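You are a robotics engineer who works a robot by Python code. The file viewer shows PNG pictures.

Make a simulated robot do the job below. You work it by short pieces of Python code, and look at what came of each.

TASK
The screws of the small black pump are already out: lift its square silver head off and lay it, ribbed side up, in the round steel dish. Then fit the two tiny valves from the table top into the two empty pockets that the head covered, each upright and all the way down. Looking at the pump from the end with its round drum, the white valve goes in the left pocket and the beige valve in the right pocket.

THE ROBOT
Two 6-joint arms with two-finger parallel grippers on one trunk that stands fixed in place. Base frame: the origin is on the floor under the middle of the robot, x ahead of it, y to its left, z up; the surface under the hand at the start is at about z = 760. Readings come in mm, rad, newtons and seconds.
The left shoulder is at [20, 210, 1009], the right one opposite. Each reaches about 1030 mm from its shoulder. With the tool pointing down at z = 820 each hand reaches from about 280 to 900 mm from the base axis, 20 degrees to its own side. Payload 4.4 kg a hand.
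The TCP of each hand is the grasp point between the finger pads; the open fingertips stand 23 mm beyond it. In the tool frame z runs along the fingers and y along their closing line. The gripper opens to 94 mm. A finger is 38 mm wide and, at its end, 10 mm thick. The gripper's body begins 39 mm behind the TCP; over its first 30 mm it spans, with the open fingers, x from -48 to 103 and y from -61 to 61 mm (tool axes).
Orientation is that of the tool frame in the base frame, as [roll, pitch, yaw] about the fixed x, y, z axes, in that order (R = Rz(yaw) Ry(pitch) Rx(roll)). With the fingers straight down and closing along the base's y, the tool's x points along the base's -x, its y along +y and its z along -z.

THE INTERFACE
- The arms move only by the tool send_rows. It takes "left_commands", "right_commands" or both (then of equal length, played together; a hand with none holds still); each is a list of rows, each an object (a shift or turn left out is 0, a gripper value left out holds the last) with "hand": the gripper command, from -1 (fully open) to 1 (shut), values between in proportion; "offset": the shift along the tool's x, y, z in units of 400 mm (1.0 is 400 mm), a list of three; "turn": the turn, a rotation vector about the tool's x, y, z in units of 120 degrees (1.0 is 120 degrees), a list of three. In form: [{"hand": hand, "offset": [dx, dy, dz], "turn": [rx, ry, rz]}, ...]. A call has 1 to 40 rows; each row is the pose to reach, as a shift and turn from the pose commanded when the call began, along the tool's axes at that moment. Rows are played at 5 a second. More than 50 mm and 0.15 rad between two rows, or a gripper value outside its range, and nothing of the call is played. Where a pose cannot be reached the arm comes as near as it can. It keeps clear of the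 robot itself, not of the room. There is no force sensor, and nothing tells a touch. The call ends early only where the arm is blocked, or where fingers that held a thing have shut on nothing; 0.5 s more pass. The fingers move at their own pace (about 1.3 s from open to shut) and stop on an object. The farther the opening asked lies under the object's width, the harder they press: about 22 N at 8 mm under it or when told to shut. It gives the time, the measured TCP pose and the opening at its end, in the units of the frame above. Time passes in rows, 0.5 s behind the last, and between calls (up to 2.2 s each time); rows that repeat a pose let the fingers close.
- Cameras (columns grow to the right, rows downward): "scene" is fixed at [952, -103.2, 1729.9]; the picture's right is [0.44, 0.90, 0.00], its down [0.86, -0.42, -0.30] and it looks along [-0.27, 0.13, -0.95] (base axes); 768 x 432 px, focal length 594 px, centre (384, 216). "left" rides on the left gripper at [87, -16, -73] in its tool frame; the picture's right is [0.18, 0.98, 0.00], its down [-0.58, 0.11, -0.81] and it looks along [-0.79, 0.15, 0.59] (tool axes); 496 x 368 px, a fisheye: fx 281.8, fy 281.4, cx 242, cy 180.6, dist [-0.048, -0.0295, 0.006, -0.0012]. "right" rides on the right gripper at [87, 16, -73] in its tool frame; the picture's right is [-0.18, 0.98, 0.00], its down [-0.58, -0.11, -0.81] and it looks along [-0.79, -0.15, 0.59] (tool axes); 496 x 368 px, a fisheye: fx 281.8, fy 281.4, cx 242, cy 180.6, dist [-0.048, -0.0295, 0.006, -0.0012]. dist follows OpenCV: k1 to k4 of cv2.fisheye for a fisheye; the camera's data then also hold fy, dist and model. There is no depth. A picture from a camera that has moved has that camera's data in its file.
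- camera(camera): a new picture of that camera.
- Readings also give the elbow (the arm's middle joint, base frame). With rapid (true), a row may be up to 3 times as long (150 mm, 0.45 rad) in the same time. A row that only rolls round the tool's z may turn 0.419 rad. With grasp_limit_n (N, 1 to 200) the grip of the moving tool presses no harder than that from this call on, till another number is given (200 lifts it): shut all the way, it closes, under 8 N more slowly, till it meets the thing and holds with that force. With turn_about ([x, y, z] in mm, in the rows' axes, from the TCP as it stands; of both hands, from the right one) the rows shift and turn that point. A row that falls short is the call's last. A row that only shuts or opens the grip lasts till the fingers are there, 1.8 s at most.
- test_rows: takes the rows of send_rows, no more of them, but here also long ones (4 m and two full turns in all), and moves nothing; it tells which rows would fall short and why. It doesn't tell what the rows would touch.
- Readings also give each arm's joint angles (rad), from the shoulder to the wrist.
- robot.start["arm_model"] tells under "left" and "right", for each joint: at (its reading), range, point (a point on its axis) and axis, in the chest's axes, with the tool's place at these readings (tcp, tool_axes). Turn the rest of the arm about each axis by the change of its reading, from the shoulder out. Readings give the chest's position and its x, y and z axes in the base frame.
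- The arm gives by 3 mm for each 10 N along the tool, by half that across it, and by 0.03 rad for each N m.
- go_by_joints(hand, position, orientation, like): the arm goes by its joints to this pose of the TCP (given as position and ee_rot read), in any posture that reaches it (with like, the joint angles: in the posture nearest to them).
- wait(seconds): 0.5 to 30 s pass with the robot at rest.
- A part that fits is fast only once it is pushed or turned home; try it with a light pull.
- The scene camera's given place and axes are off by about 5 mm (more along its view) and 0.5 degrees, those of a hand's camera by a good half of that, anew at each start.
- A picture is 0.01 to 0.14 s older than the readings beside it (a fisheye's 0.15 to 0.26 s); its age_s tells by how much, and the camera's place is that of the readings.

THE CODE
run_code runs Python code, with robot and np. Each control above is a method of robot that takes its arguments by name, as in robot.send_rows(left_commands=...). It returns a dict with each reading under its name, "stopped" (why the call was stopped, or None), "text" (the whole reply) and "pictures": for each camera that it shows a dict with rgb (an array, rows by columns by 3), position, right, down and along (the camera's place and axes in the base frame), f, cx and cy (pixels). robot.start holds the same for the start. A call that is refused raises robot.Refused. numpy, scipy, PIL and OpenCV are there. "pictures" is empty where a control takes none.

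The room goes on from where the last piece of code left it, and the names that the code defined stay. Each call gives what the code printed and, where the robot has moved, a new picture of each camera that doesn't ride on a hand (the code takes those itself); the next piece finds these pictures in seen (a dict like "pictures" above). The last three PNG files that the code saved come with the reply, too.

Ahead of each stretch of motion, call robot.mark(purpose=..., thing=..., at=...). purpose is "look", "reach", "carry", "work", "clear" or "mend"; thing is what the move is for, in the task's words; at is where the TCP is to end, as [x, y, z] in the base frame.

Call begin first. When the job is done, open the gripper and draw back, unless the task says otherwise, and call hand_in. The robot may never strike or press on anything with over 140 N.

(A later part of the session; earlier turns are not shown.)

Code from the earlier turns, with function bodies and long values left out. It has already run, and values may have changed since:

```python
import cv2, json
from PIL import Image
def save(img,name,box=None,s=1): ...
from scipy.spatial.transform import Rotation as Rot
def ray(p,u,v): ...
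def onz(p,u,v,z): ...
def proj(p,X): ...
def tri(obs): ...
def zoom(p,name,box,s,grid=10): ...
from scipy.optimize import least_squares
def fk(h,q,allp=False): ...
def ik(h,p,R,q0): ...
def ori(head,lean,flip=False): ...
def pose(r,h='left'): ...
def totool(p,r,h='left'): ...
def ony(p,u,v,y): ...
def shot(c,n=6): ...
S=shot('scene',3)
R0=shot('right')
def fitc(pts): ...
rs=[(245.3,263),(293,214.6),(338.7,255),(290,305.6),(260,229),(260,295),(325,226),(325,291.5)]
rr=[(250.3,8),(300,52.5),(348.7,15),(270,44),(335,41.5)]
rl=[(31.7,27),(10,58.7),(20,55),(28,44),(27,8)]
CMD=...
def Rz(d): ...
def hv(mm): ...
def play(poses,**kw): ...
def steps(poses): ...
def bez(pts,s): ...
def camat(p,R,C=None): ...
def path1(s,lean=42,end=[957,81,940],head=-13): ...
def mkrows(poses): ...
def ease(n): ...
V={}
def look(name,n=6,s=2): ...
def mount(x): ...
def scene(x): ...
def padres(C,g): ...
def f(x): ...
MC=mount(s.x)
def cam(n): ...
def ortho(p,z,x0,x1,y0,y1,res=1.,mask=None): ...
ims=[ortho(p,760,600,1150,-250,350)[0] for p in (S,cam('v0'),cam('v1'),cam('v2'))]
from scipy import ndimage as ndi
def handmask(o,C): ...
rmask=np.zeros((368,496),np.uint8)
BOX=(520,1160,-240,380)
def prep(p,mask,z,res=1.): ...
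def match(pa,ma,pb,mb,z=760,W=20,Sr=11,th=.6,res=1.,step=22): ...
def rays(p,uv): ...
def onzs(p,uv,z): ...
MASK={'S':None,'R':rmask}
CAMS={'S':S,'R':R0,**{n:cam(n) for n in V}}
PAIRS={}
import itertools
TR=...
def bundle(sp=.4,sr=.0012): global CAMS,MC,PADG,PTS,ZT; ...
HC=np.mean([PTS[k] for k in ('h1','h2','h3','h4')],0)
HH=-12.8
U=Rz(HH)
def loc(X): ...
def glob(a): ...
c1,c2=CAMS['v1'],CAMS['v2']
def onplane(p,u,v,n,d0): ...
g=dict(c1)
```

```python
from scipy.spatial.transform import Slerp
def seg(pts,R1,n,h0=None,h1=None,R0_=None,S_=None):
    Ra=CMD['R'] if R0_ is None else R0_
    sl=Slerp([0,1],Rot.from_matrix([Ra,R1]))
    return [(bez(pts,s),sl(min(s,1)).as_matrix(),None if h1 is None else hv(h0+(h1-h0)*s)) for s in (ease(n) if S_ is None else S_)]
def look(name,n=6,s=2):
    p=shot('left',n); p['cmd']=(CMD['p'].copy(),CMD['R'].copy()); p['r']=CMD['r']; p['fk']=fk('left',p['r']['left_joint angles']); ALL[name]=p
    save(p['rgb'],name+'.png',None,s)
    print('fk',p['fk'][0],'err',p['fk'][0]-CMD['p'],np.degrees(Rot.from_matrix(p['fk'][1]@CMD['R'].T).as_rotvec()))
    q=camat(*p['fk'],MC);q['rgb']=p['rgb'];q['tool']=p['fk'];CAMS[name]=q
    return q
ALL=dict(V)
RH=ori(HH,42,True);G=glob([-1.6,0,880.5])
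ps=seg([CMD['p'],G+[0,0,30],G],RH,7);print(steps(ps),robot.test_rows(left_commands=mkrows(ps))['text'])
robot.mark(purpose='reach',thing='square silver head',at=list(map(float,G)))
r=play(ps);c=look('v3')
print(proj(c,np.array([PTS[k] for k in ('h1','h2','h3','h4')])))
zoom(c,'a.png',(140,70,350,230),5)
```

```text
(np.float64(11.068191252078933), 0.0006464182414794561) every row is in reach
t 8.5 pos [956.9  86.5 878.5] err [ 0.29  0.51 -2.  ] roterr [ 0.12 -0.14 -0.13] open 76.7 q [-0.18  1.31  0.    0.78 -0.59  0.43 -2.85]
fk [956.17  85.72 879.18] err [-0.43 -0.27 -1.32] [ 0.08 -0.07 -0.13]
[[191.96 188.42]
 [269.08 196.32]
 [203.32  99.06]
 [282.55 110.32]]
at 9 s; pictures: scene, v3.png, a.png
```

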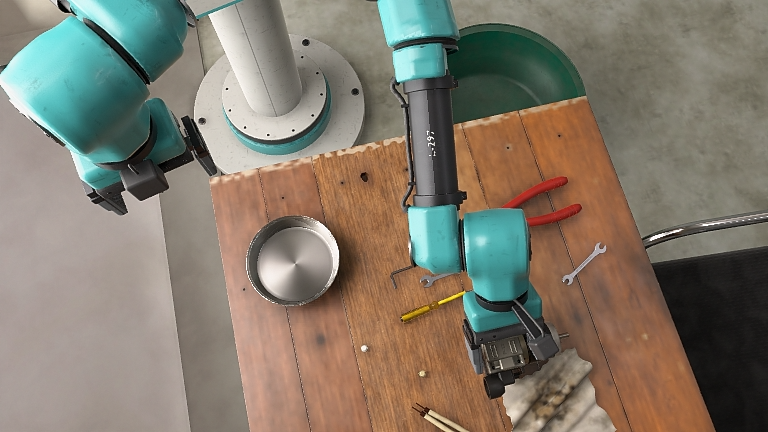

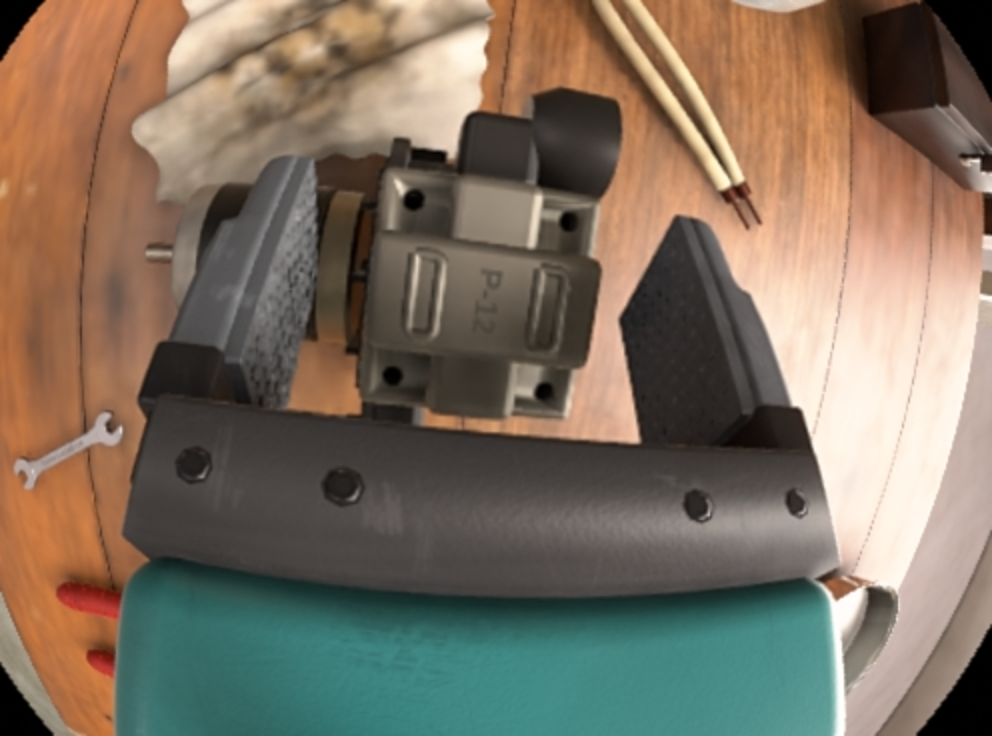

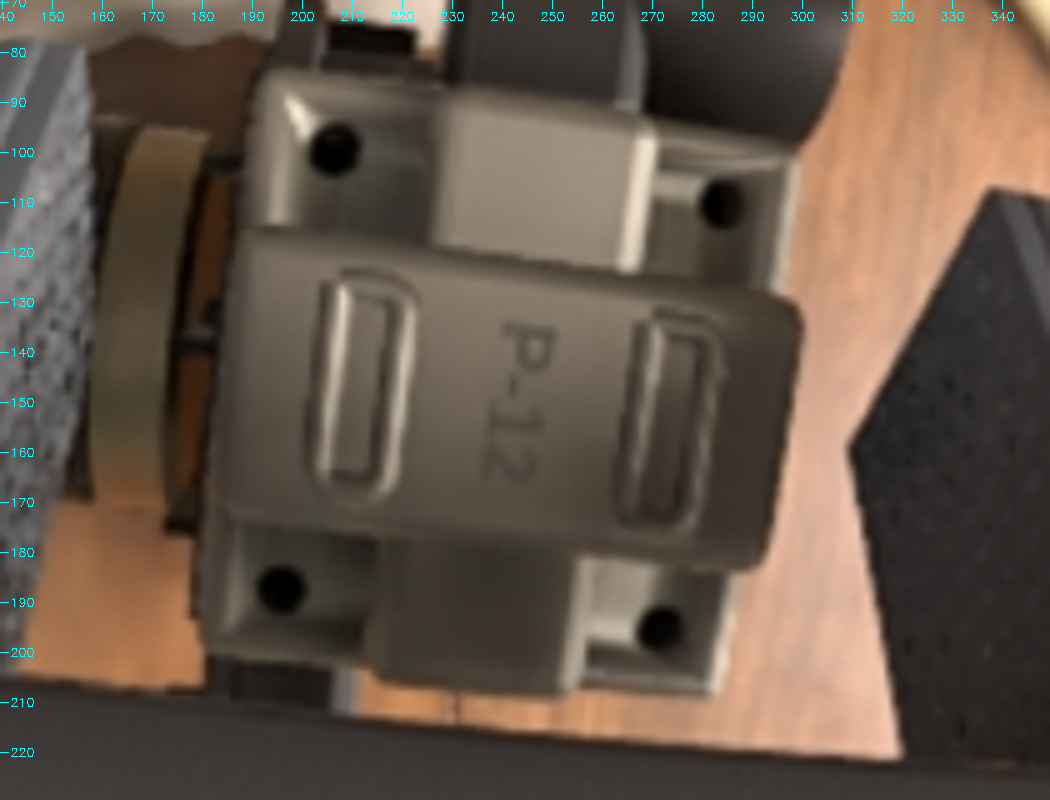

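```python
def addview(n,withs=None):
    V[n]=ALL[n];MASK[n]=handmask(V[n]['r']['left_opening'],MC)
    for a in (withs or [k for k in MASK if k!=n]):
        m=match(CAMS[a],MASK[a],CAMS[n],MASK[n],z=ZT)
        if len(m)>3: PAIRS[a,n]=[np.array(k) for k in zip(*m)]
addview('v3')
for k,uv in zip(('h1','h2','h3','h4'),[(195.8,187.4),(271.7,195),(206.5,99.7),(283.8,110.3)]): TR[k]['v3']=uv
bundle()
HC=np.mean([PTS[k] for k in ('h1','h2','h3','h4')],0);c1=CAMS['v1']
for u,v in [(251.5,61.3),(270,54.5),(296,45.3)]: print('bottom +y',loc(onplane(c1,u,v,U[:,1],U[:,1]@HC+26)))
p,R=CAMS['v3']['tool'];print('corner',loc(p+R@[-PADG[0],0,PADG[1]]),HC)
```

```text
S R 131 [-0.    0.01] [0.23 0.31]
S v1 41 [0.05 0.01] [0.2  0.37]
S v2 28 [-0.01  0.06] [0.22 0.25]
S v0 150 [0.05 0.01] [0.28 0.3 ]
R v1 33 [-0.11  0.01] [0.34 0.46]
R v2 53 [-0.11  0.07] [0.3  0.37]
R v0 154 [0.03 0.  ] [0.35 0.35]
v1 v2 20 [0.13 0.01] [0.31 0.32]
v1 v0 46 [ 0.02 -0.  ] [0.25 0.34]
v2 v0 58 [0.04 0.04] [0.26 0.31]
S v3 17 [0.06 0.09] [0.44 0.64]
R v3 31 [-0.12 -0.01] [0.24 0.27]
v1 v3 21 [0.04 0.02] [0.27 0.35]
v2 v3 34 [ 0.   -0.01] [0.26 0.21]
v0 v3 34 [-0.09  0.06] [0.29 0.37]
h1 [941.83 108.17 856.83] [-0.29  0.21 -0.05  0.22  0.07 -0.19 -0.24  0.1 ]
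h2 [933.4   70.93 856.81] [-0.17 -0.06  0.16 -0.1   0.34 -0.19 -0.28  0.18]
h3 [983.41  98.56 857.71] [ 0.14 -0.04  0.16 -0.28  0.24  0.1  -0.04  0.04]
h4 [975.26  61.88 858.06] [ 0.57 -0.13  0.01 -0.69  0.35 -0.09  0.17  0.24]
mount [-3.11 -1.15  0.18] [0.4  0.17 0.69] [-0.31 -0.16 -0.54] pad [ 18.48  23.13 -28.69   1.34] scene [-1.    0.43  0.66] [ 0.29  0.25 -0.1 ] zt 759.9470304732242 0.7886008729631764
v1 [0.13 0.13 0.16] [-0.05  0.04  0.06]
v2 [-0.32 -1.28 -1.15] [-0.1   0.05  0.14]
v0 [-0.08  0.25 -0.24] [ 0.08 -0.02 -0.06]
v3 [0.25 0.79 1.27] [ 0.11 -0.1  -0.07]
bottom +y [-26.7   26.   846.41]
bottom +y [ -4.8   26.   847.27]
bottom +y [ 28.83  26.   847.68]
corner [ -0.54   1.23 850.9 ] [958.47  84.88 857.35]
at 9 s; pictures: none, as the robot has not moved
```

```python
r=play([(CMD['p'],CMD['R'],1.0)],grasp_limit_n=18)
c=look('v4')
```

```text
t 9.7 pos [956.9  86.3 878.8] err [ 0.29  0.31 -1.7 ] roterr [ 0.12 -0.14 -0.13] open 53.5 q [-0.18  1.31  0.    0.78 -0.59  0.43 -2.85]
fk [956.28  85.8  879.34] err [-0.33 -0.19 -1.16] [ 0.18 -0.11 -0.18]
at 10 s; pictures: scene, v4.png
```

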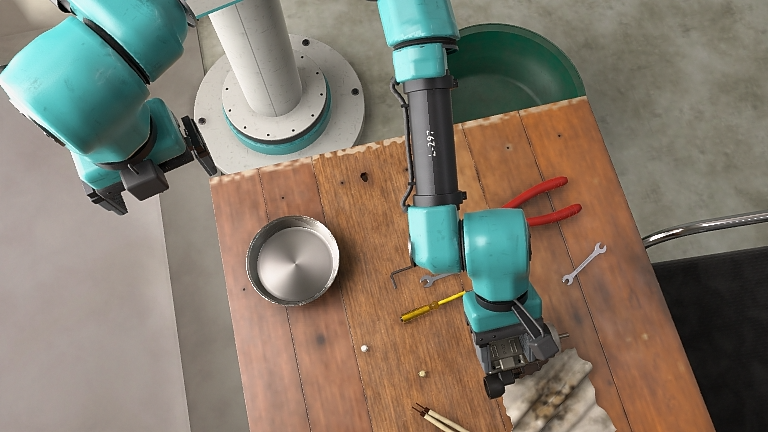

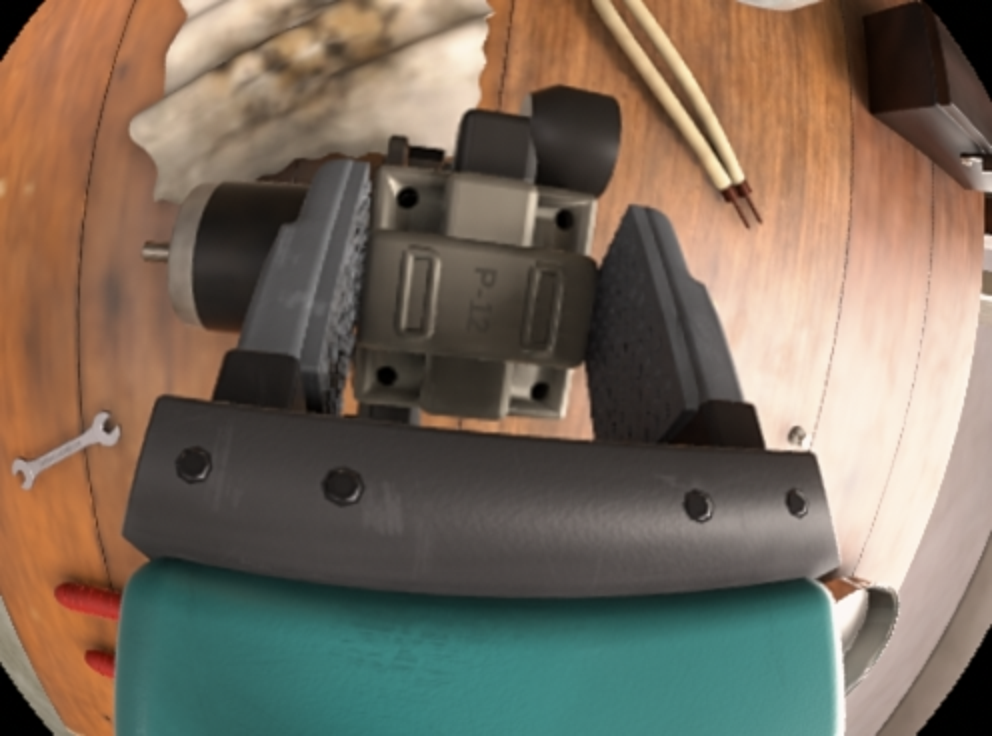

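```python
D=tri([(CAMS['S'],294.8,263.1),(CAMS['R'],298,7)]);print(D)
for z in (788,792,796):print(z,fitc([onz(CAMS['S'],*a,z) for a in rs]),fitc([onz(CAMS['R'],*a,z) for a in rr]),fitc([onz(CAMS['v0'],*a,z) for a in rl]))
D=D[0]
def show(ps,k=1):
    q=CMD['q'];mx=0
    for i,(p,R,h) in enumerate(ps):
        q2,e=ik('left',p,R,q);mx=max(mx,abs(q2-q).max());q=q2
        if i%k==0 or i==len(ps)-1: print(i,p,q,round(e,1))
    print('steps',steps(ps),'maxdq',round(mx,2),robot.test_rows(left_commands=mkrows(ps))['text'])
G=CMD['p'].copy()
lift=[(G+[0,0,z],RH,None) for z in (2,6,12,20,30)]
RD=ori(-8,42,True)
end=np.array([D[0]+2,D[1],830])
ps=lift+seg([G+[0,0,30],G+[0,0,85],end+[0,0,130],end],RD,16,S_=np.linspace(0,1,17)[1:])
show(ps)
```

```text
(array([ 687.8 , -134.05,  774.  ]), [0.16, 0.16])
788 (array([ 683.78, -134.49]), np.float64(76.08), np.float64(0.31)) (array([ 691.87, -131.61]), np.float64(78.27), np.float64(0.55)) (array([ 690.84, -149.15]), np.float64(79.34), np.float64(0.27))
792 (array([ 684.91, -134.35]), np.float64(75.76), np.float64(0.31)) (array([ 690.44, -132.21]), np.float64(77.53), np.float64(0.54)) (array([ 689.42, -144.91]), np.float64(78.61), np.float64(0.27))
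796 (array([ 686.05, -134.22]), np.float64(75.44), np.float64(0.31)) (array([ 689.01, -132.81]), np.float64(76.78), np.float64(0.54)) (array([ 688.  , -140.67]), np.float64(77.87), np.float64(0.27))
0 [956.61  85.99 882.5 ] [-0.18  1.31  0.    0.77 -0.58  0.44 -2.86] 0.0
1 [956.61  85.99 886.5 ] [-0.19  1.3   0.    0.77 -0.58  0.44 -2.86] 0.0
2 [956.61  85.99 892.5 ] [-0.19  1.3   0.    0.77 -0.57  0.45 -2.87] 0.0
3 [956.61  85.99 900.5 ] [-0.19  1.29  0.    0.76 -0.56  0.46 -2.88] 0.0
4 [956.61  85.99 910.5 ] [-0.2   1.28  0.    0.76 -0.55  0.48 -2.89] 0.0
5 [953.61  83.52 920.09] [-0.2   1.26  0.    0.78 -0.57  0.48 -2.85] 0.0
6 [945.14  76.53 928.16] [-0.22  1.22  0.    0.87 -0.64  0.45 -2.77] 0.0
7 [931.98  65.68 934.63] [-0.23  1.18  0.    0.98 -0.75  0.41 -2.64] 0.0
8 [914.92  51.61 939.41] [-0.24  1.13  0.    1.1  -0.92  0.36 -2.45] 0.0
9 [894.73  34.95 942.38] [-0.25  1.08  0.    1.23 -1.12  0.33 -2.22] 0.0
10 [872.19  16.36 943.48] [-0.27  1.05  0.    1.34 -1.34  0.32 -1.98] 0.0
11 [848.09  -3.51 942.59] [-0.28  1.02  0.    1.44 -1.54  0.32 -1.76] 0.0
12 [823.2  -24.03 939.62] [-0.3   0.99  0.    1.52 -1.69  0.34 -1.57] 0.0
13 [798.32 -44.55 934.49] [-0.32  0.98  0.    1.59 -1.82  0.36 -1.42] 0.0
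14 [774.22 -64.43 927.1 ] [-0.35  0.97  0.    1.65 -1.91  0.4  -1.29] 0.0
15 [751.68 -83.02 917.35] [-0.37  0.98  0.    1.7  -1.99  0.43 -1.18] 0.0
16 [731.49 -99.67 905.16] [-0.39  0.99  0.    1.74 -2.05  0.46 -1.08] 0.0
17 [ 714.42 -113.75  890.42] [-0.41  1.    0.    1.77 -2.1   0.49 -1.  ] 0.0
18 [ 701.27 -124.6   873.04] [-0.42  1.03  0.    1.78 -2.15  0.52 -0.93] 0.0
19 [ 692.8  -131.58  852.93] [-0.42  1.06  0.    1.79 -2.19  0.55 -0.87] 0.0
20 [ 689.8  -134.05  830.  ] [-0.41  1.1   0.    1.78 -2.24  0.57 -0.82] 0.0
steps (np.float64(32.65877813803749), 0.005235987755983039) maxdq 0.24 every row is in reach
at 10 s; pictures: scene
```

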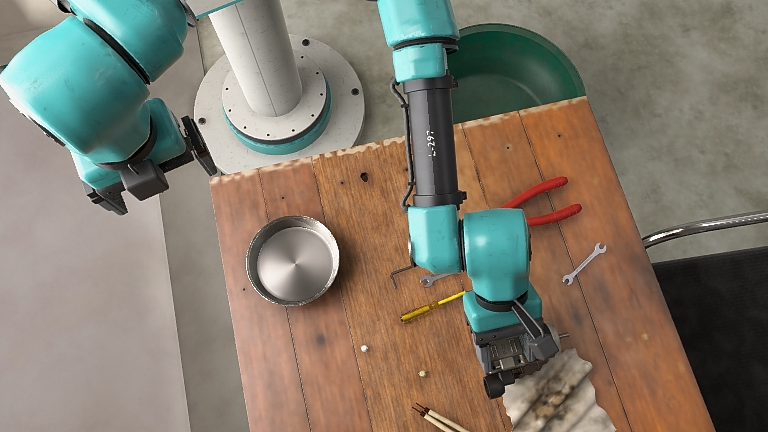

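```python
fs=[(256.3,263),(295,226),(332.5,263),(293,300.5),(268,237.5),(268,291),(322,237),(322,289.5)]
fr=[(298,39),(270,29),(261,16),(335.3,10),(328,26.5),(315,35.5)]
fl=[(2,33),(8,44),(17,47.3),(24,45)]
for z in (766,770,774,778):print(z,fitc([onz(CAMS['S'],*a,z) for a in fs]),fitc([onz(CAMS['R'],*a,z) for a in fr]),[round(np.linalg.norm((onz(CAMS['v0'],*a,z)-D)[:2]),1) for a in fl])
end=np.array([D[0]+3,D[1],828])
cp=[G+[0,0,30],G+[0,0,60],[800,20,890],end+[0,40,50],end+[0,0,50],end]
carry=seg(cp,RD,20,S_=np.linspace(0,1,21)[1:])
m=handmask(53.5,MC);q=CMD['q']
for i,(p,R,h) in enumerate(carry):
    uv=proj(camat(p,R,MC),np.array([D,[860,-92,765],[937,-28,765]]));q,e=ik('left',p,R,q)
    print(i,p,round(np.linalg.norm((p-D)[:2])),uv.round().ravel(),[m[int(v),int(u)] if 0<u<496 and 0<v<368 else -1 for u,v in uv],q[4:])
```

```text
766 (array([ 684.9 , -134.25]), np.float64(63.5), np.float64(0.7)) (array([ 690.05, -132.89]), np.float64(62.96), np.float64(0.2)) [np.float64(69.1), np.float64(69.5), np.float64(67.6), np.float64(65.0)]
770 (array([ 686.  , -134.12]), np.float64(63.24), np.float64(0.7)) (array([ 688.71, -133.45]), np.float64(62.39), np.float64(0.2)) [np.float64(64.5), np.float64(65.2), np.float64(64.9), np.float64(63.9)]
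774 (array([ 687.1 , -133.99]), np.float64(62.97), np.float64(0.69)) (array([ 687.37, -134.01]), np.float64(61.82), np.float64(0.2)) [np.float64(59.8), np.float64(61.0), np.float64(62.4), np.float64(63.1)]
778 (array([ 688.21, -133.86]), np.float64(62.71), np.float64(0.69)) (array([ 686.03, -134.57]), np.float64(61.25), np.float64(0.2)) [np.float64(55.1), np.float64(56.9), np.float64(60.2), np.float64(62.6)]
0 [952.94  84.36 916.13] 344 [389. 312. 380. 207. 333. 145.] [np.uint8(0), np.uint8(0), np.uint8(0)] [-0.58  0.47 -2.85]
1 [942.91  79.62 918.57] 333 [386. 308. 376. 200. 328. 136.] [np.uint8(0), np.uint8(0), np.uint8(0)] [-0.67  0.42 -2.75]
2 [927.89  71.99 918.54] 316 [383. 303. 371. 189. 320. 122.] [np.uint8(0), np.uint8(0), np.uint8(0)] [-0.82  0.36 -2.58]
3 [909.14  61.78 916.69] 296 [380. 296. 365. 174. 311. 104.] [np.uint8(0), np.uint8(0), np.uint8(0)] [-1.06  0.3  -2.32]
4 [887.8   49.33 913.55] 271 [376. 288. 358. 157. 299.  82.] [np.uint8(0), np.uint8(0), np.uint8(255)] [-1.35  0.27 -2.02]
5 [864.91  35.02 909.55] 245 [371. 278. 348. 136. 284.  59.] [np.uint8(0), np.uint8(0), np.uint8(255)] [-1.62  0.26 -1.74]
6 [841.41  19.29 905.07] 217 [365. 267. 336. 114. 268.  35.] [np.uint8(0), np.uint8(0), np.uint8(255)] [-1.83  0.28 -1.52]
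7 [818.11   2.55 900.36] 189 [357. 255. 321.  90. 250.  12.] [np.uint8(0), np.uint8(255), np.uint8(255)] [-1.98  0.31 -1.35]
8 [795.7  -14.75 895.62] 161 [347. 241. 305.  66. 231.  -9.] [np.uint8(0), np.uint8(255), -1] [-2.07  0.34 -1.23]
9 [774.76 -32.15 890.97] 134 [335. 227. 287.  43. 213. -28.] [np.uint8(0), np.uint8(255), -1] [-2.14  0.37 -1.13]
10 [755.78 -49.24 886.44] 109 [322. 212. 269.  22. 196. -43.] [np.uint8(0), np.uint8(255), -1] [-2.18  0.41 -1.06]
11 [739.1  -65.58 882.01] 86 [307. 198. 251.   3. 180. -54.] [np.uint8(0), np.uint8(255), -1] [-2.2   0.44 -1.01]
12 [724.94 -80.8  877.59] 65 [292. 184. 234. -12. 167. -63.] [np.uint8(0), -1, -1] [-2.21  0.47 -0.96]
13 [713.43 -94.55 873.03] 47 [277. 172. 219. -24. 155. -70.] [np.uint8(255), -1, -1] [-2.21  0.49 -0.93]
14 [ 704.55 -106.53  868.14] 32 [263. 163. 206. -33. 145. -75.] [np.uint8(255), -1, -1] [-2.21  0.51 -0.91]
15 [ 698.18 -116.5   862.64] 20 [251. 156. 195. -41. 138. -79.] [np.uint8(255), -1, -1] [-2.21  0.52 -0.89]
16 [ 694.06 -124.28  856.24] 12 [241. 152. 187. -47. 131. -82.] [np.uint8(255), -1, -1] [-2.21  0.54 -0.87]
17 [ 691.81 -129.79  848.6 ] 6 [234. 150. 181. -53. 127. -85.] [np.uint8(255), -1, -1] [-2.21  0.55 -0.86]
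18 [ 690.93 -133.02  839.33] 3 [231. 150. 178. -59. 124. -89.] [np.uint8(255), -1, -1] [-2.22  0.56 -0.84]
19 [ 690.8  -134.05  828.  ] 3 [231. 152. 176. -66. 122. -94.] [np.uint8(255), -1, -1] [-2.24  0.56 -0.82]
at 10 s; pictures: none, as the robot has not moved
```

```python
robot.mark(purpose='carry',thing='square silver head',at=[float(D[0]+3),float(D[1]),807.])
r=play([(G+[0,0,z],RH,None) for z in (2,7,15,24,30)]);c=look('v5')
```

```text
t 11.2 pos [956.9  86.2 910.6] err [0.29 0.21 0.1 ] roterr [ 0.12 -0.14 -0.13] open 53.5 q [-0.2   1.28  0.    0.76 -0.55  0.48 -2.89]
fk [956.68  85.85 909.84] err [ 0.08 -0.13 -0.66] [ 0.1  -0.11 -0.25]
at 11 s; pictures: scene, v5.png
```

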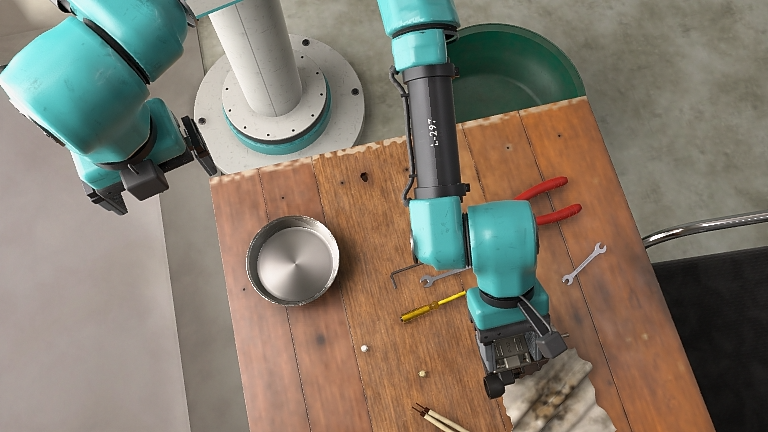

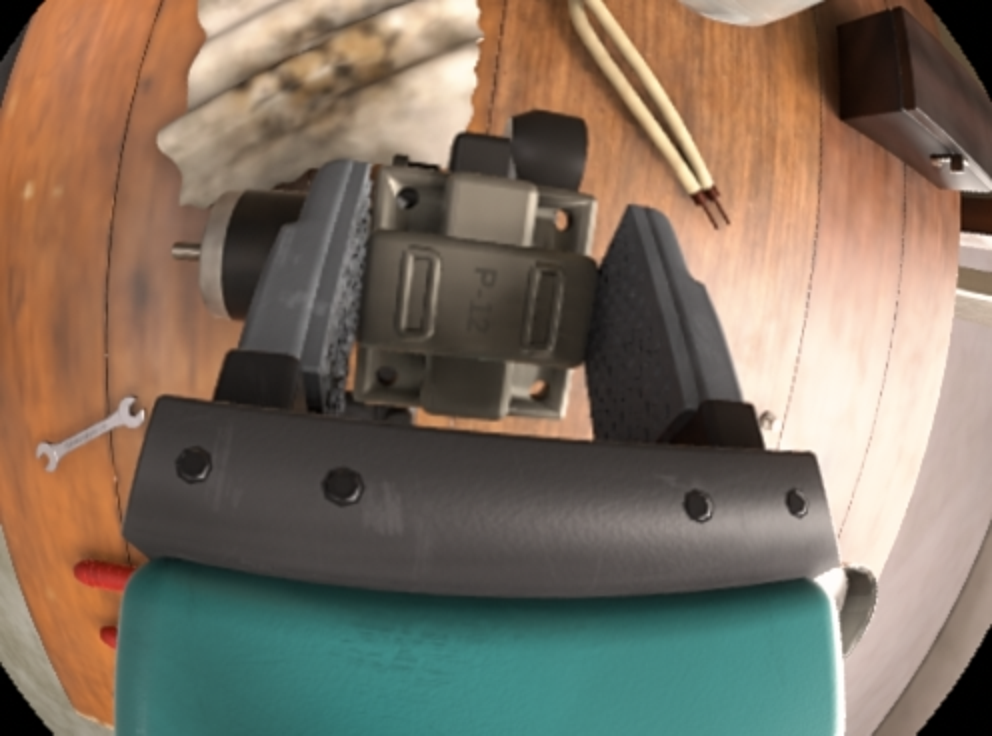

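```python
Sx=np.linspace(0,1,17)[1:]
carry=seg(cp,RD,16,S_=Sx)+[(end+[0,0,-6],RD,None)]
show(carry,4)
r=play(carry);c=look('v6')
S2=shot('scene',4);S2.update({k:CAMS['S'][k] for k in ('position','right','down','along')})
g=dict(S2);g['rgb']=(255*(S2['rgb']/255.)**.6).astype(np.uint8)
zoom(g,'a.png',(465,300,585,405),9)
zoom(shot('right'),'b.png',(230,0,380,110),7)
```

```text
0 [950.98  83.46 917.01] [-0.2   1.25  0.    0.82 -0.6   0.46 -2.83] 0.0
4 [859.06  31.21 908.47] [-0.2   1.04  0.    1.44 -1.68  0.27 -1.68] 0.0
8 [751.38 -53.41 885.32] [-0.3   0.99  0.    1.73 -2.18  0.42 -1.05] 0.0
12 [ 696.95 -118.65  861.14] [-0.4   1.04  0.    1.8  -2.21  0.53 -0.88] 0.0
16 [ 690.8  -134.05  822.  ] [-0.41  1.11  0.    1.78 -2.26  0.57 -0.81] 0.0
steps (np.float64(36.14196333274749), 0.005235987755983039) maxdq 0.37 every row is in reach
t 15.0 pos [ 691.5 -134.3  822.9] err [ 0.7  -0.25  0.9 ] roterr [-0.17  0.2  -0.14] open 53.5 q [-0.41  1.11  0.    1.77 -2.25  0.56 -0.81]
fk [ 690.56 -135.14  822.75] err [-0.24 -1.08  0.75] [-0.12  0.23 -0.14]
at 15 s; pictures: scene, v6.png, a.png, b.png
```

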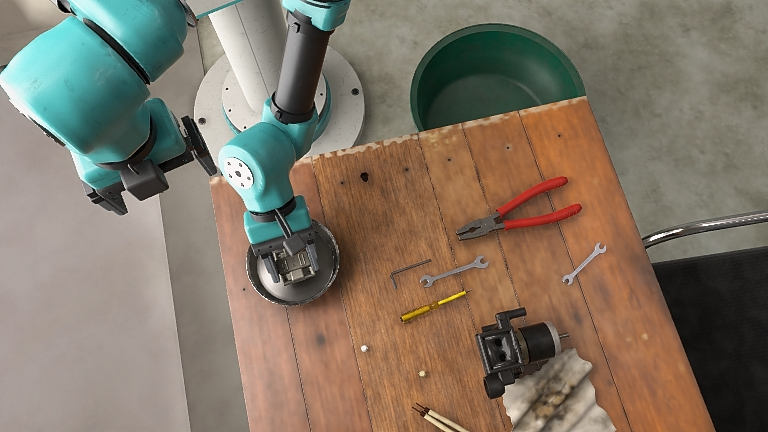

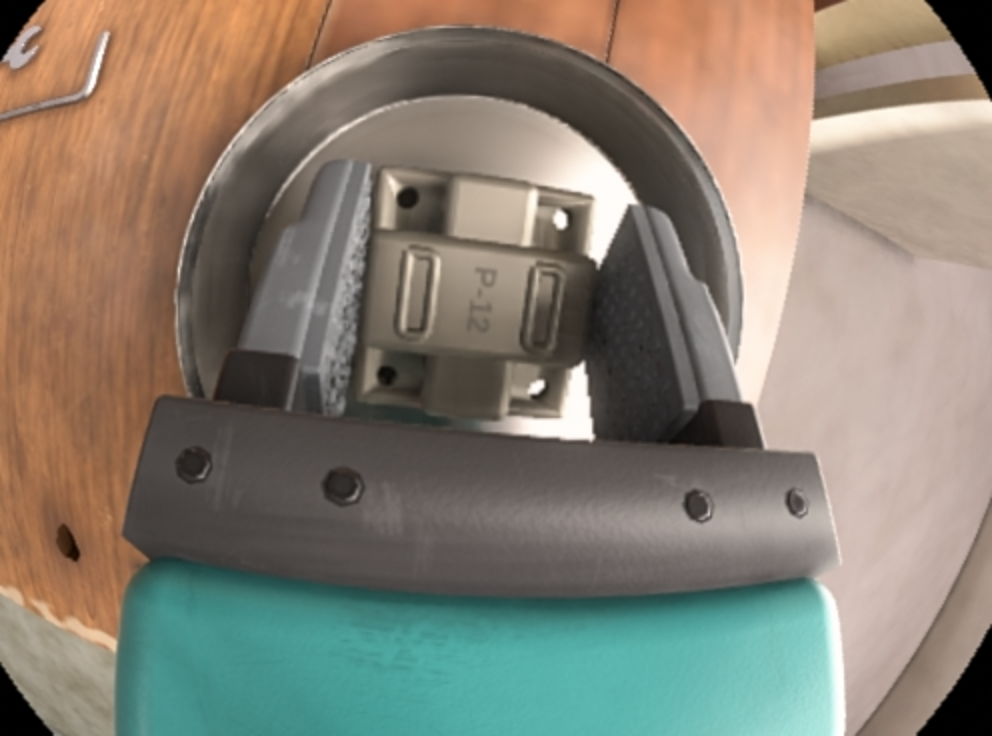

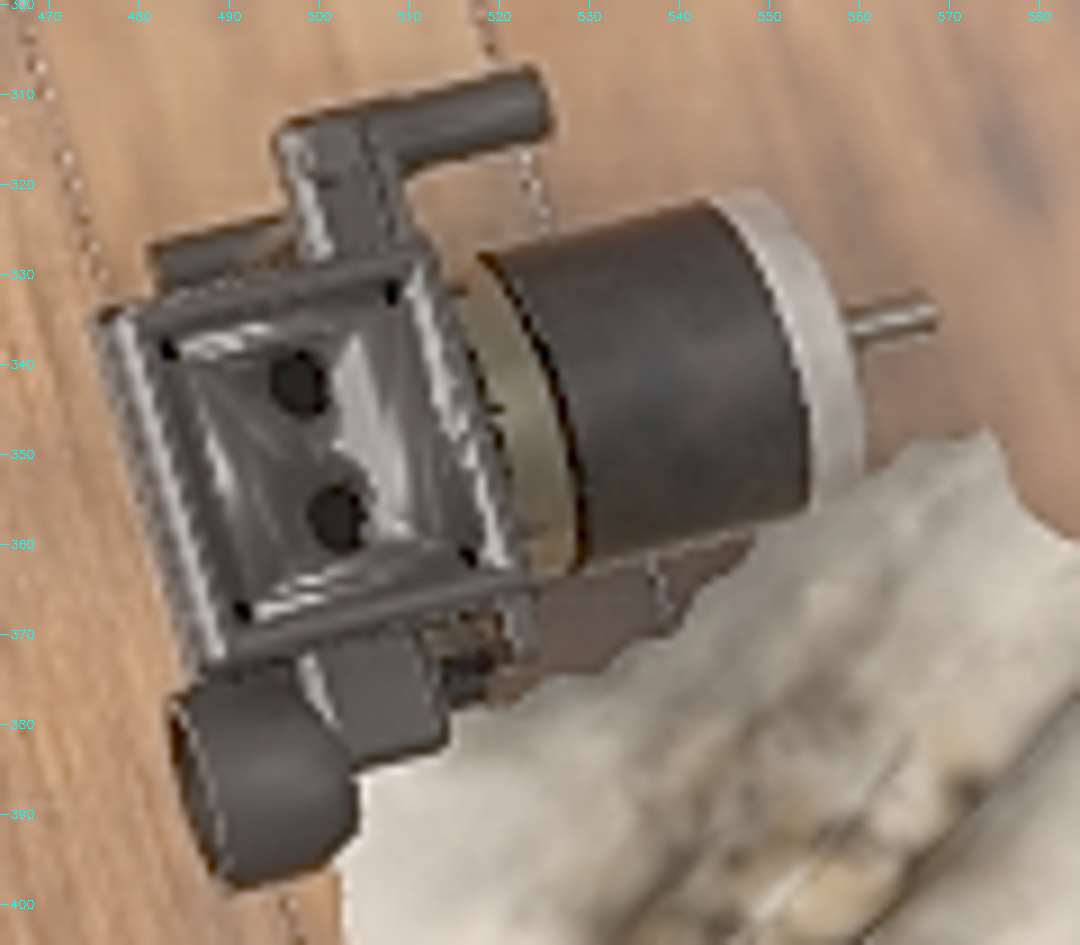

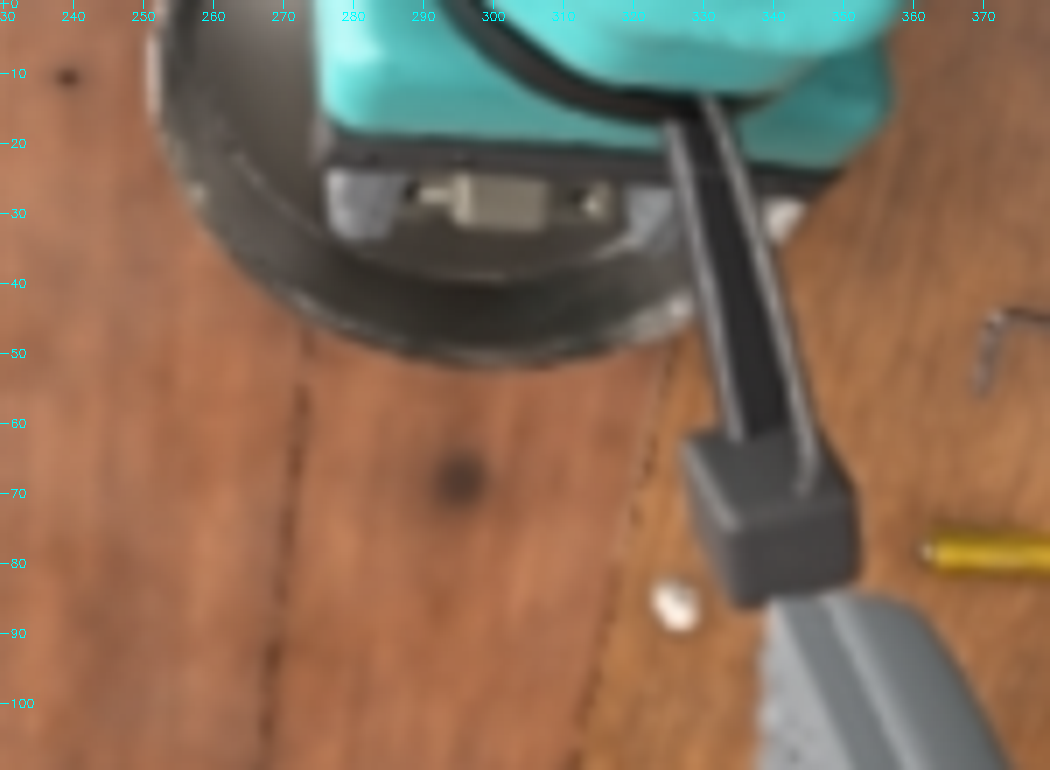

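```python
c6=CAMS['v6']
f6=np.array([(455,95),(265,215),(635,200),(330,135),(560,120),(250,270)])/2-.25
r6=np.array([(460,25),(175,305),(745,300),(300,72),(610,63),(215,165),(700,165)])/2-.25
for z in (766,770,774,778):print(z,fitc([onz(c6,*a,z) for a in f6]))
for z in (796,800,804):print(z,fitc([onz(c6,*a,z) for a in r6]))
def over(c,curves,name,box,s,gam=1):
    g=dict(c);g['rgb']=(255*(c['rgb']/255.)**gam).astype(np.uint8)
    im=zoom(g,None,box,s)
    for X,col in curves:
        for u,v in proj(c,np.array(X)): cv2.circle(im,(int(round((u-box[0]+.5)*s)),int(round((v-box[1]+.5)*s))),1,col,-1)
    if name: Image.fromarray(im).save(name)
    return im
def circ(C,r,n=60):
    a=np.linspace(0,2*np.pi,n,endpoint=False);return np.array(C)+r*np.c_[np.cos(a),np.sin(a),0*a]
over(c6,[(circ([687.5,-134,774],62.3),(255,0,0)),(circ([687.5,-134,801],75.3),(0,255,0))],'a.png',(70,0,390,230),3);
```

```text
766 (array([ 686.88, -134.55]), np.float64(65.21), np.float64(0.34))
770 (array([ 687.36, -134.2 ]), np.float64(63.65), np.float64(0.33))
774 (array([ 687.84, -133.85]), np.float64(62.09), np.float64(0.32))
778 (array([ 688.32, -133.49]), np.float64(60.52), np.float64(0.31))
796 (array([ 685.77, -135.07]), np.float64(78.21), np.float64(0.86))
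800 (array([ 686.39, -134.63]), np.float64(75.93), np.float64(0.84))
804 (array([ 687.01, -134.18]), np.float64(73.64), np.float64(0.81))
at 15 s; pictures: a.png
```

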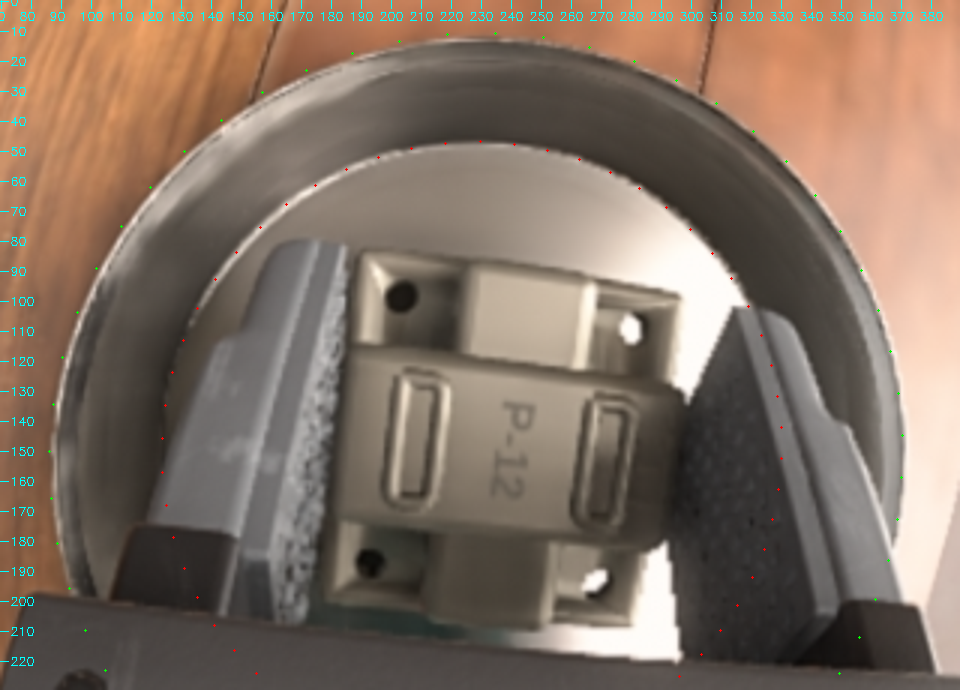

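```python
E=CMD['p'].copy()
r=play([(np.r_[E[:2],z],RD,None) for z in (817,811,807,805)]);c=look('v7')
def shift(a,b,box):
    x0,y0,x1,y1=box;A=cv2.cvtColor(a['rgb'],cv2.COLOR_RGB2GRAY).astype(np.float32);B=cv2.cvtColor(b['rgb'],cv2.COLOR_RGB2GRAY).astype(np.float32)
    M=np.array([[1,0,x0],[0,1,y0]],np.float32)
    cc,M=cv2.findTransformECC(A[y0:y1,x0:x1],B,M,cv2.MOTION_AFFINE,(3,100,1e-6),None,1)
    ce=np.array([(x1-x0)/2,(y1-y0)/2]);return round(cc,3),np.round((M[:,:2]-np.eye(2)).ravel()*100,2),M[:,:2]@ce+M[:,2]-ce-[x0,y0]
print(shift(CAMS['v4'],CAMS['v6'],(192,100,285,200)),shift(CAMS['v6'],c,(192,100,285,200)))
```

```text
t 16.3 pos [ 691.5 -134.8  806.6] err [ 0.7  -0.75  1.6 ] roterr [-0.09  0.19 -0.18] open 53.5 q [-0.4   1.14  0.    1.76 -2.29  0.57 -0.78]
fk [ 690.97 -133.91  805.37] err [0.17 0.14 0.37] [-0.06  0.17 -0.16]
(0.828, array([ 1.86, -0.04,  1.42,  1.85]), array([0.62, 0.51])) (0.878, array([-0.55,  0.31, -0.25,  0.6 ]), array([-0.1 , -0.06]))
at 16 s; pictures: scene, v7.png
```

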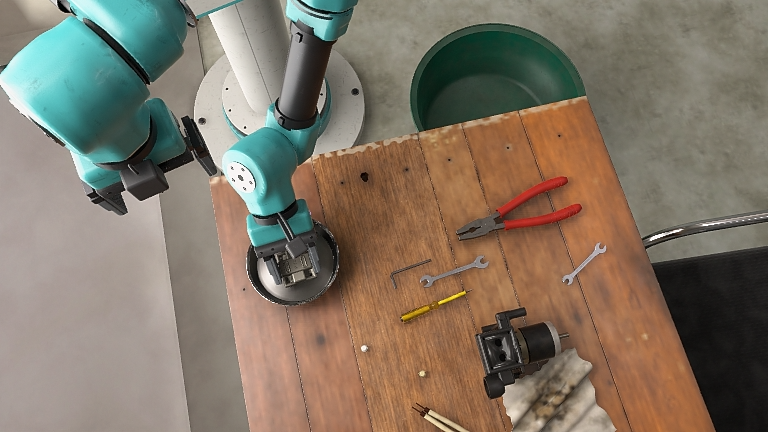

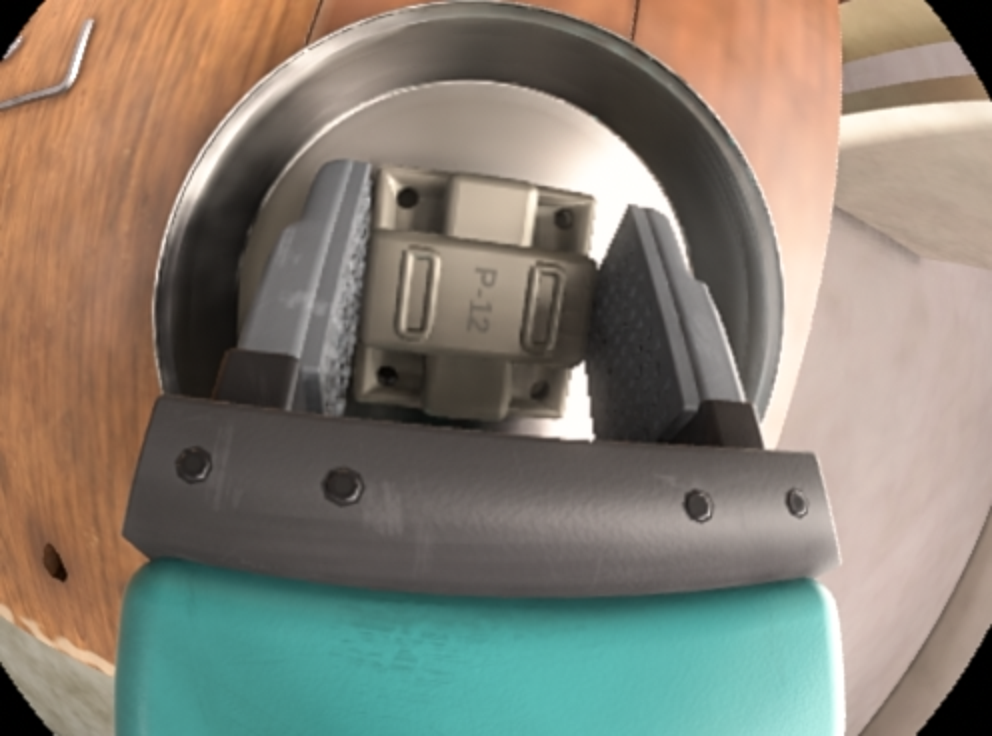

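```python
SC=CAMS['S']
Wv=tri([(SC,363.5,348),(CAMS['R'],326.5,86),(CAMS['v0'],41,82),(CAMS['v1'],238,164.5)]);Bv=tri([(SC,421.8,373.2),(CAMS['v0'],67,106.3),(CAMS['v1'],261,114.5)]);print(Wv,Bv)
Wv=Wv[0];Bv=Bv[0]
for z in (840,845):print(onz(SC,497.8,342.2,z),onz(SC,502,357,z))
def wrist(q):
    pts=fk('left',q,True);p,R=fk('left',q)
    # forearm end: foot of joint-6 point on joint-5 axis
    q2=np.array(q,float);q2[4]+=np.pi;o=fk('left',q2,True)[5]
    return pts[5],(pts[5]+o)/2,pts[4]
for nm,X in (('white',[Wv[0],Wv[1],797]),('beige',[Bv[0],Bv[1],797]),('far',[969,82,878]),('near',[947,87,878])):
  for lean in (40,45):
    for head in (-25,-20,-15,-10,-5):
        q,e=ik('left',np.array(X),ori(head,lean,True),[-.3,1.3,0,1.1,-1,.3,-2.3]);print(nm,lean,head,q,round(e,1),*[a.round() for a in wrist(q)[:2]])
```

```text
(array([861.07, -90.78, 765.31]), [1.03, 0.46, 0.76, 0.83]) (array([936.51, -26.55, 766.56]), [0.15, 0.34, 0.3])
[947.92  88.7  840.  ] [969.2   83.67 840.  ]
[947.94  87.63 845.  ] [969.1   82.62 845.  ]
white 40 -25 [-0.29  1.31  0.    1.21 -1.47  0.17 -1.99] 0.0 [758. -43. 933.] [701. -48. 891.]
white 40 -20 [-0.29  1.32  0.    1.21 -1.59  0.23 -1.8 ] 0.0 [754. -52. 933.] [699. -49. 888.]
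white 40 -15 [-0.3   1.32  0.    1.21 -1.63  0.29 -1.69] 0.0 [751. -61. 933.] [697. -55. 887.]
white 40 -10 [-0.31  1.33  0.    1.2  -1.63  0.35 -1.61] 0.0 [749. -71. 933.] [695. -64. 887.]
white 40 -5 [-0.32  1.34  0.    1.19 -1.61  0.41 -1.55] 0.0 [748. -81. 933.] [694. -75. 887.]
white 45 -25 [-0.21  1.31  0.    1.22 -2.23  0.13 -1.29] 0.0 [748. -38. 922.] [712.   0. 874.]
white 45 -20 [-0.23  1.31  0.    1.23 -2.15  0.2  -1.29] 0.0 [743. -48. 922.] [705. -13. 874.]
white 45 -15 [-0.25  1.31  0.    1.24 -2.08  0.28 -1.29] 0.0 [740. -58. 922.] [699. -27. 874.]
white 45 -10 [-0.27  1.32  0.    1.24 -2.01  0.35 -1.28] 0.0 [738. -69. 922.] [694. -40. 874.]
white 45 -5 [-0.29  1.33  0.    1.23 -1.93  0.42 -1.27] 0.0 [736. -80. 922.] [691. -55. 874.]
beige 40 -25 [-0.26  1.47  0.    0.69 -0.5   0.39 -3.  ] 8.2 [826.  17. 931.] [791. -44. 923.]
beige 40 -20 [-0.27  1.5   0.    0.64 -0.53  0.44 -2.93] 0.0 [829.  12. 933.] [795. -48. 923.]
beige 40 -15 [-0.27  1.48  0.    0.7  -0.72  0.42 -2.67] 0.0 [827.   3. 933.] [787. -52. 912.]
beige 40 -10 [-0.27  1.48  0.    0.73 -0.88  0.43 -2.45] 0.0 [824.  -7. 933.] [781. -54. 903.]
beige 40 -5 [-0.27  1.49  0.    0.74 -0.99  0.47 -2.27] 0.0 [823. -17. 933.] [778. -58. 898.]
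beige 45 -25 [-0.25  1.45  0.    0.76 -0.51  0.27 -3.  ] 2.4 [821.  25. 922.] [785. -36. 914.]
beige 45 -20 [-0.25  1.44  0.    0.83 -0.85  0.24 -2.61] 0.0 [819.  16. 922.] [774. -32. 897.]
beige 45 -15 [-0.23  1.43  0.    0.89 -1.21  0.24 -2.2 ] 0.0 [816.   6. 922.] [766. -24. 882.]
beige 45 -10 [-0.23  1.43  0.    0.9  -1.37  0.29 -1.98] 0.0 [813.  -5. 922.] [763. -24. 876.]
beige 45 -5 [-0.24  1.44  0.    0.89 -1.43  0.36 -1.86] 0.0 [812. -16. 922.] [762. -31. 874.]
far 40 -25 [-0.18  1.31  0.    0.78 -0.56  0.4  -3.  ] 29.9 [ 839.  110. 1006.] [810.  47. 994.]
far 40 -20 [-0.19  1.34  0.    0.69 -0.51  0.47 -3.  ] 17.8 [ 846.  109. 1009.] [ 819.   45. 1000.]
far 40 -15 [-0.19  1.39  0.    0.58 -0.47  0.56 -3.  ] 6.0 [ 853.  108. 1012.] [ 829.   42. 1005.]
far 40 -10 [-0.2   1.42  0.    0.51 -0.51  0.61 -2.91] 0.0 [ 857.  102. 1014.] [ 833.   36. 1003.]
far 40 -5 [-0.2   1.41  0.    0.56 -0.64  0.6  -2.73] 0.0 [ 856.   92. 1014.] [828.  29. 995.]
far 45 -25 [-0.17  1.3   0.    0.83 -0.57  0.29 -3.  ] 24.2 [835. 118. 997.] [805.  55. 985.]
far 45 -20 [-0.18  1.32  0.    0.75 -0.52  0.35 -3.  ] 11.8 [ 841.  116. 1000.] [814.  52. 991.]
far 45 -15 [-0.18  1.36  0.    0.67 -0.49  0.42 -2.99] 0.0 [ 848.  114. 1003.] [822.  49. 995.]
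far 45 -10 [-0.18  1.34  0.    0.74 -0.72  0.39 -2.7 ] 0.0 [ 846.  104. 1003.] [814.  45. 982.]
far 45 -5 [-0.18  1.34  0.    0.78 -0.92  0.4  -2.44] 0.0 [ 844.   93. 1003.] [807.  42. 971.]
near 40 -25 [-0.18  1.25  0.    0.91 -0.56  0.35 -3.  ] 22.0 [ 826.  119. 1008.] [794.  57. 998.]
near 40 -20 [-0.18  1.27  0.    0.84 -0.51  0.41 -3.  ] 9.6 [ 832.  119. 1011.] [ 804.   55. 1003.]
near 40 -15 [-0.18  1.29  0.    0.8  -0.52  0.46 -2.94] 0.0 [ 837.  117. 1014.] [ 809.   52. 1005.]
near 40 -10 [-0.19  1.28  0.    0.85 -0.7   0.44 -2.7 ] 0.0 [ 835.  107. 1014.] [801.  48. 994.]
near 40 -5 [-0.19  1.28  0.    0.88 -0.85  0.45 -2.48] 0.0 [ 834.   97. 1014.] [796.  44. 986.]
near 45 -25 [-0.17  1.24  0.    0.96 -0.57  0.24 -3.  ] 16.8 [820. 127. 999.] [788.  65. 989.]
near 45 -20 [-0.17  1.25  0.    0.9  -0.52  0.29 -3.  ] 4.3 [ 826.  127. 1002.] [797.  63. 994.]
near 45 -15 [-0.17  1.25  0.    0.94 -0.73  0.28 -2.74] 0.0 [ 826.  119. 1003.] [790.  62. 983.]
near 45 -10 [-0.16  1.24  0.    1.01 -1.06  0.27 -2.36] 0.0 [ 824.  109. 1003.] [780.  66. 968.]
near 45 -5 [-0.16  1.24  0.    1.03 -1.25  0.31 -2.1 ] 0.0 [ 822.   98. 1003.] [776.  66. 960.]
at 16 s; pictures: none, as the robot has not moved
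```

```python
E=CMD['p']+[0,0,-1.2]
r=play([(E,RD,None),(E,RD,hv(68))]);c=look('v8')
print(shift(CAMS['v7'],c,(192,100,285,200)))
```

```text
t 17.0 pos [ 690.  -134.4  803.5] err [-0.8  -0.35 -0.3 ] roterr [-0.07  0.01 -0.2 ] open 68.3 q [-0.4   1.14  0.    1.77 -2.29  0.58 -0.78]
fk [ 689.44 -134.05  803.54] err [-1.36  0.   -0.26] [-0.06  0.16 -0.1 ]
(0.964, array([1.27, 0.47, 0.34, 1.5 ]), array([ 0.32, -0.59]))
at 17 s; pictures: scene, v8.png
```

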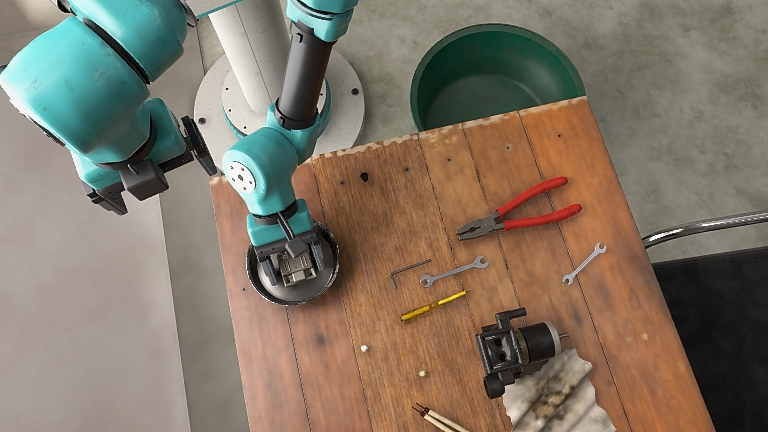

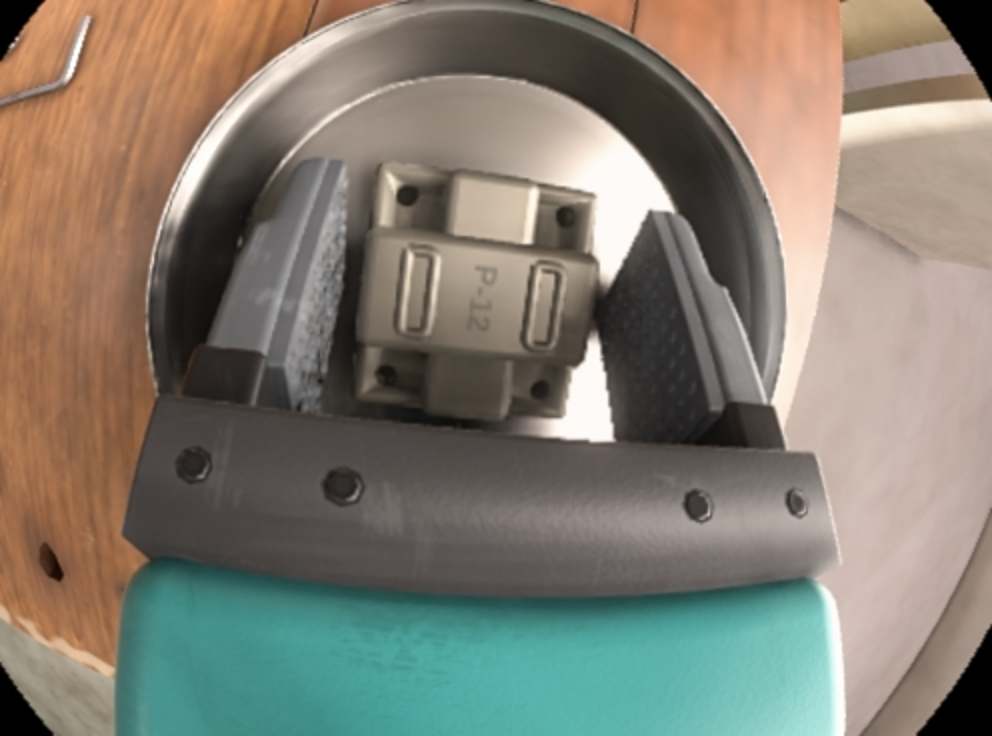

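```python
E=CMD['p'].copy()
robot.mark(purpose='clear',thing='square silver head',at=[float(E[0]+4),float(E[1]),846.])
r=play([(E+d,RD,None) for d in ([0,0,6],[0,0,17],[1,0,30],[4,1,42])])
A=np.array([818,-101,852.])
robot.mark(purpose='reach',thing='white valve',at=[float(Wv[0]-1.6),float(Wv[1]),797.])
ps=seg([CMD['p'],CMD['p']+[20,5,25],A+[-30,-8,15],A],RD,8,68,34);show(ps,3)
r=play(ps);c=look('w1',10)
uv=proj(c,np.array([Wv,Bv]));print(uv)
def around(c,X,name,h=25,s=16,gam=1,curves=[]):
    u,v=proj(c,X)[0].round().astype(int);return over(c,curves,name,(u-h,v-h,u+h,v+h),s,gam)
around(c,Wv,'a.png');around(c,Bv,'b.png');
```

```text
t 18.2 pos [ 695.  -132.7  845.2] err [ 0.2   0.35 -0.6 ] roterr [-0.08  0.24 -0.29] open 68.3 q [-0.42  1.07  0.    1.78 -2.2   0.55 -0.86]
0 [ 699.15 -131.96  850.15] [-0.42  1.07  0.    1.77 -2.18  0.54 -0.88] 0.0
3 [ 752.65 -118.15  863.9 ] [-0.39  1.09  0.    1.63 -2.04  0.47 -1.07] 0.0
6 [ 811.89 -102.62  854.68] [-0.35  1.17  0.    1.44 -1.87  0.42 -1.3 ] 0.0
7 [ 818. -101.  852.] [-0.35  1.18  0.    1.42 -1.86  0.41 -1.32] 0.0
steps (np.float64(23.80989356751599), 2.894483904696565e-17) maxdq 0.08 every row is in reach
t 20.4 pos [818.5 -99.1 852.9] err [0.5 1.9 0.9] roterr [0.24 0.03 0.02] open 33.1 q [-0.35  1.18  0.    1.42 -1.85  0.41 -1.33]
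fk [818.82 -99.38 853.62] err [0.82 1.62 1.62] [ 0.18 -0.01  0.03]
[[214.49  83.61]
 [133.61  -2.2 ]]
at 20 s; pictures: scene, w1.png, a.png, b.png
```

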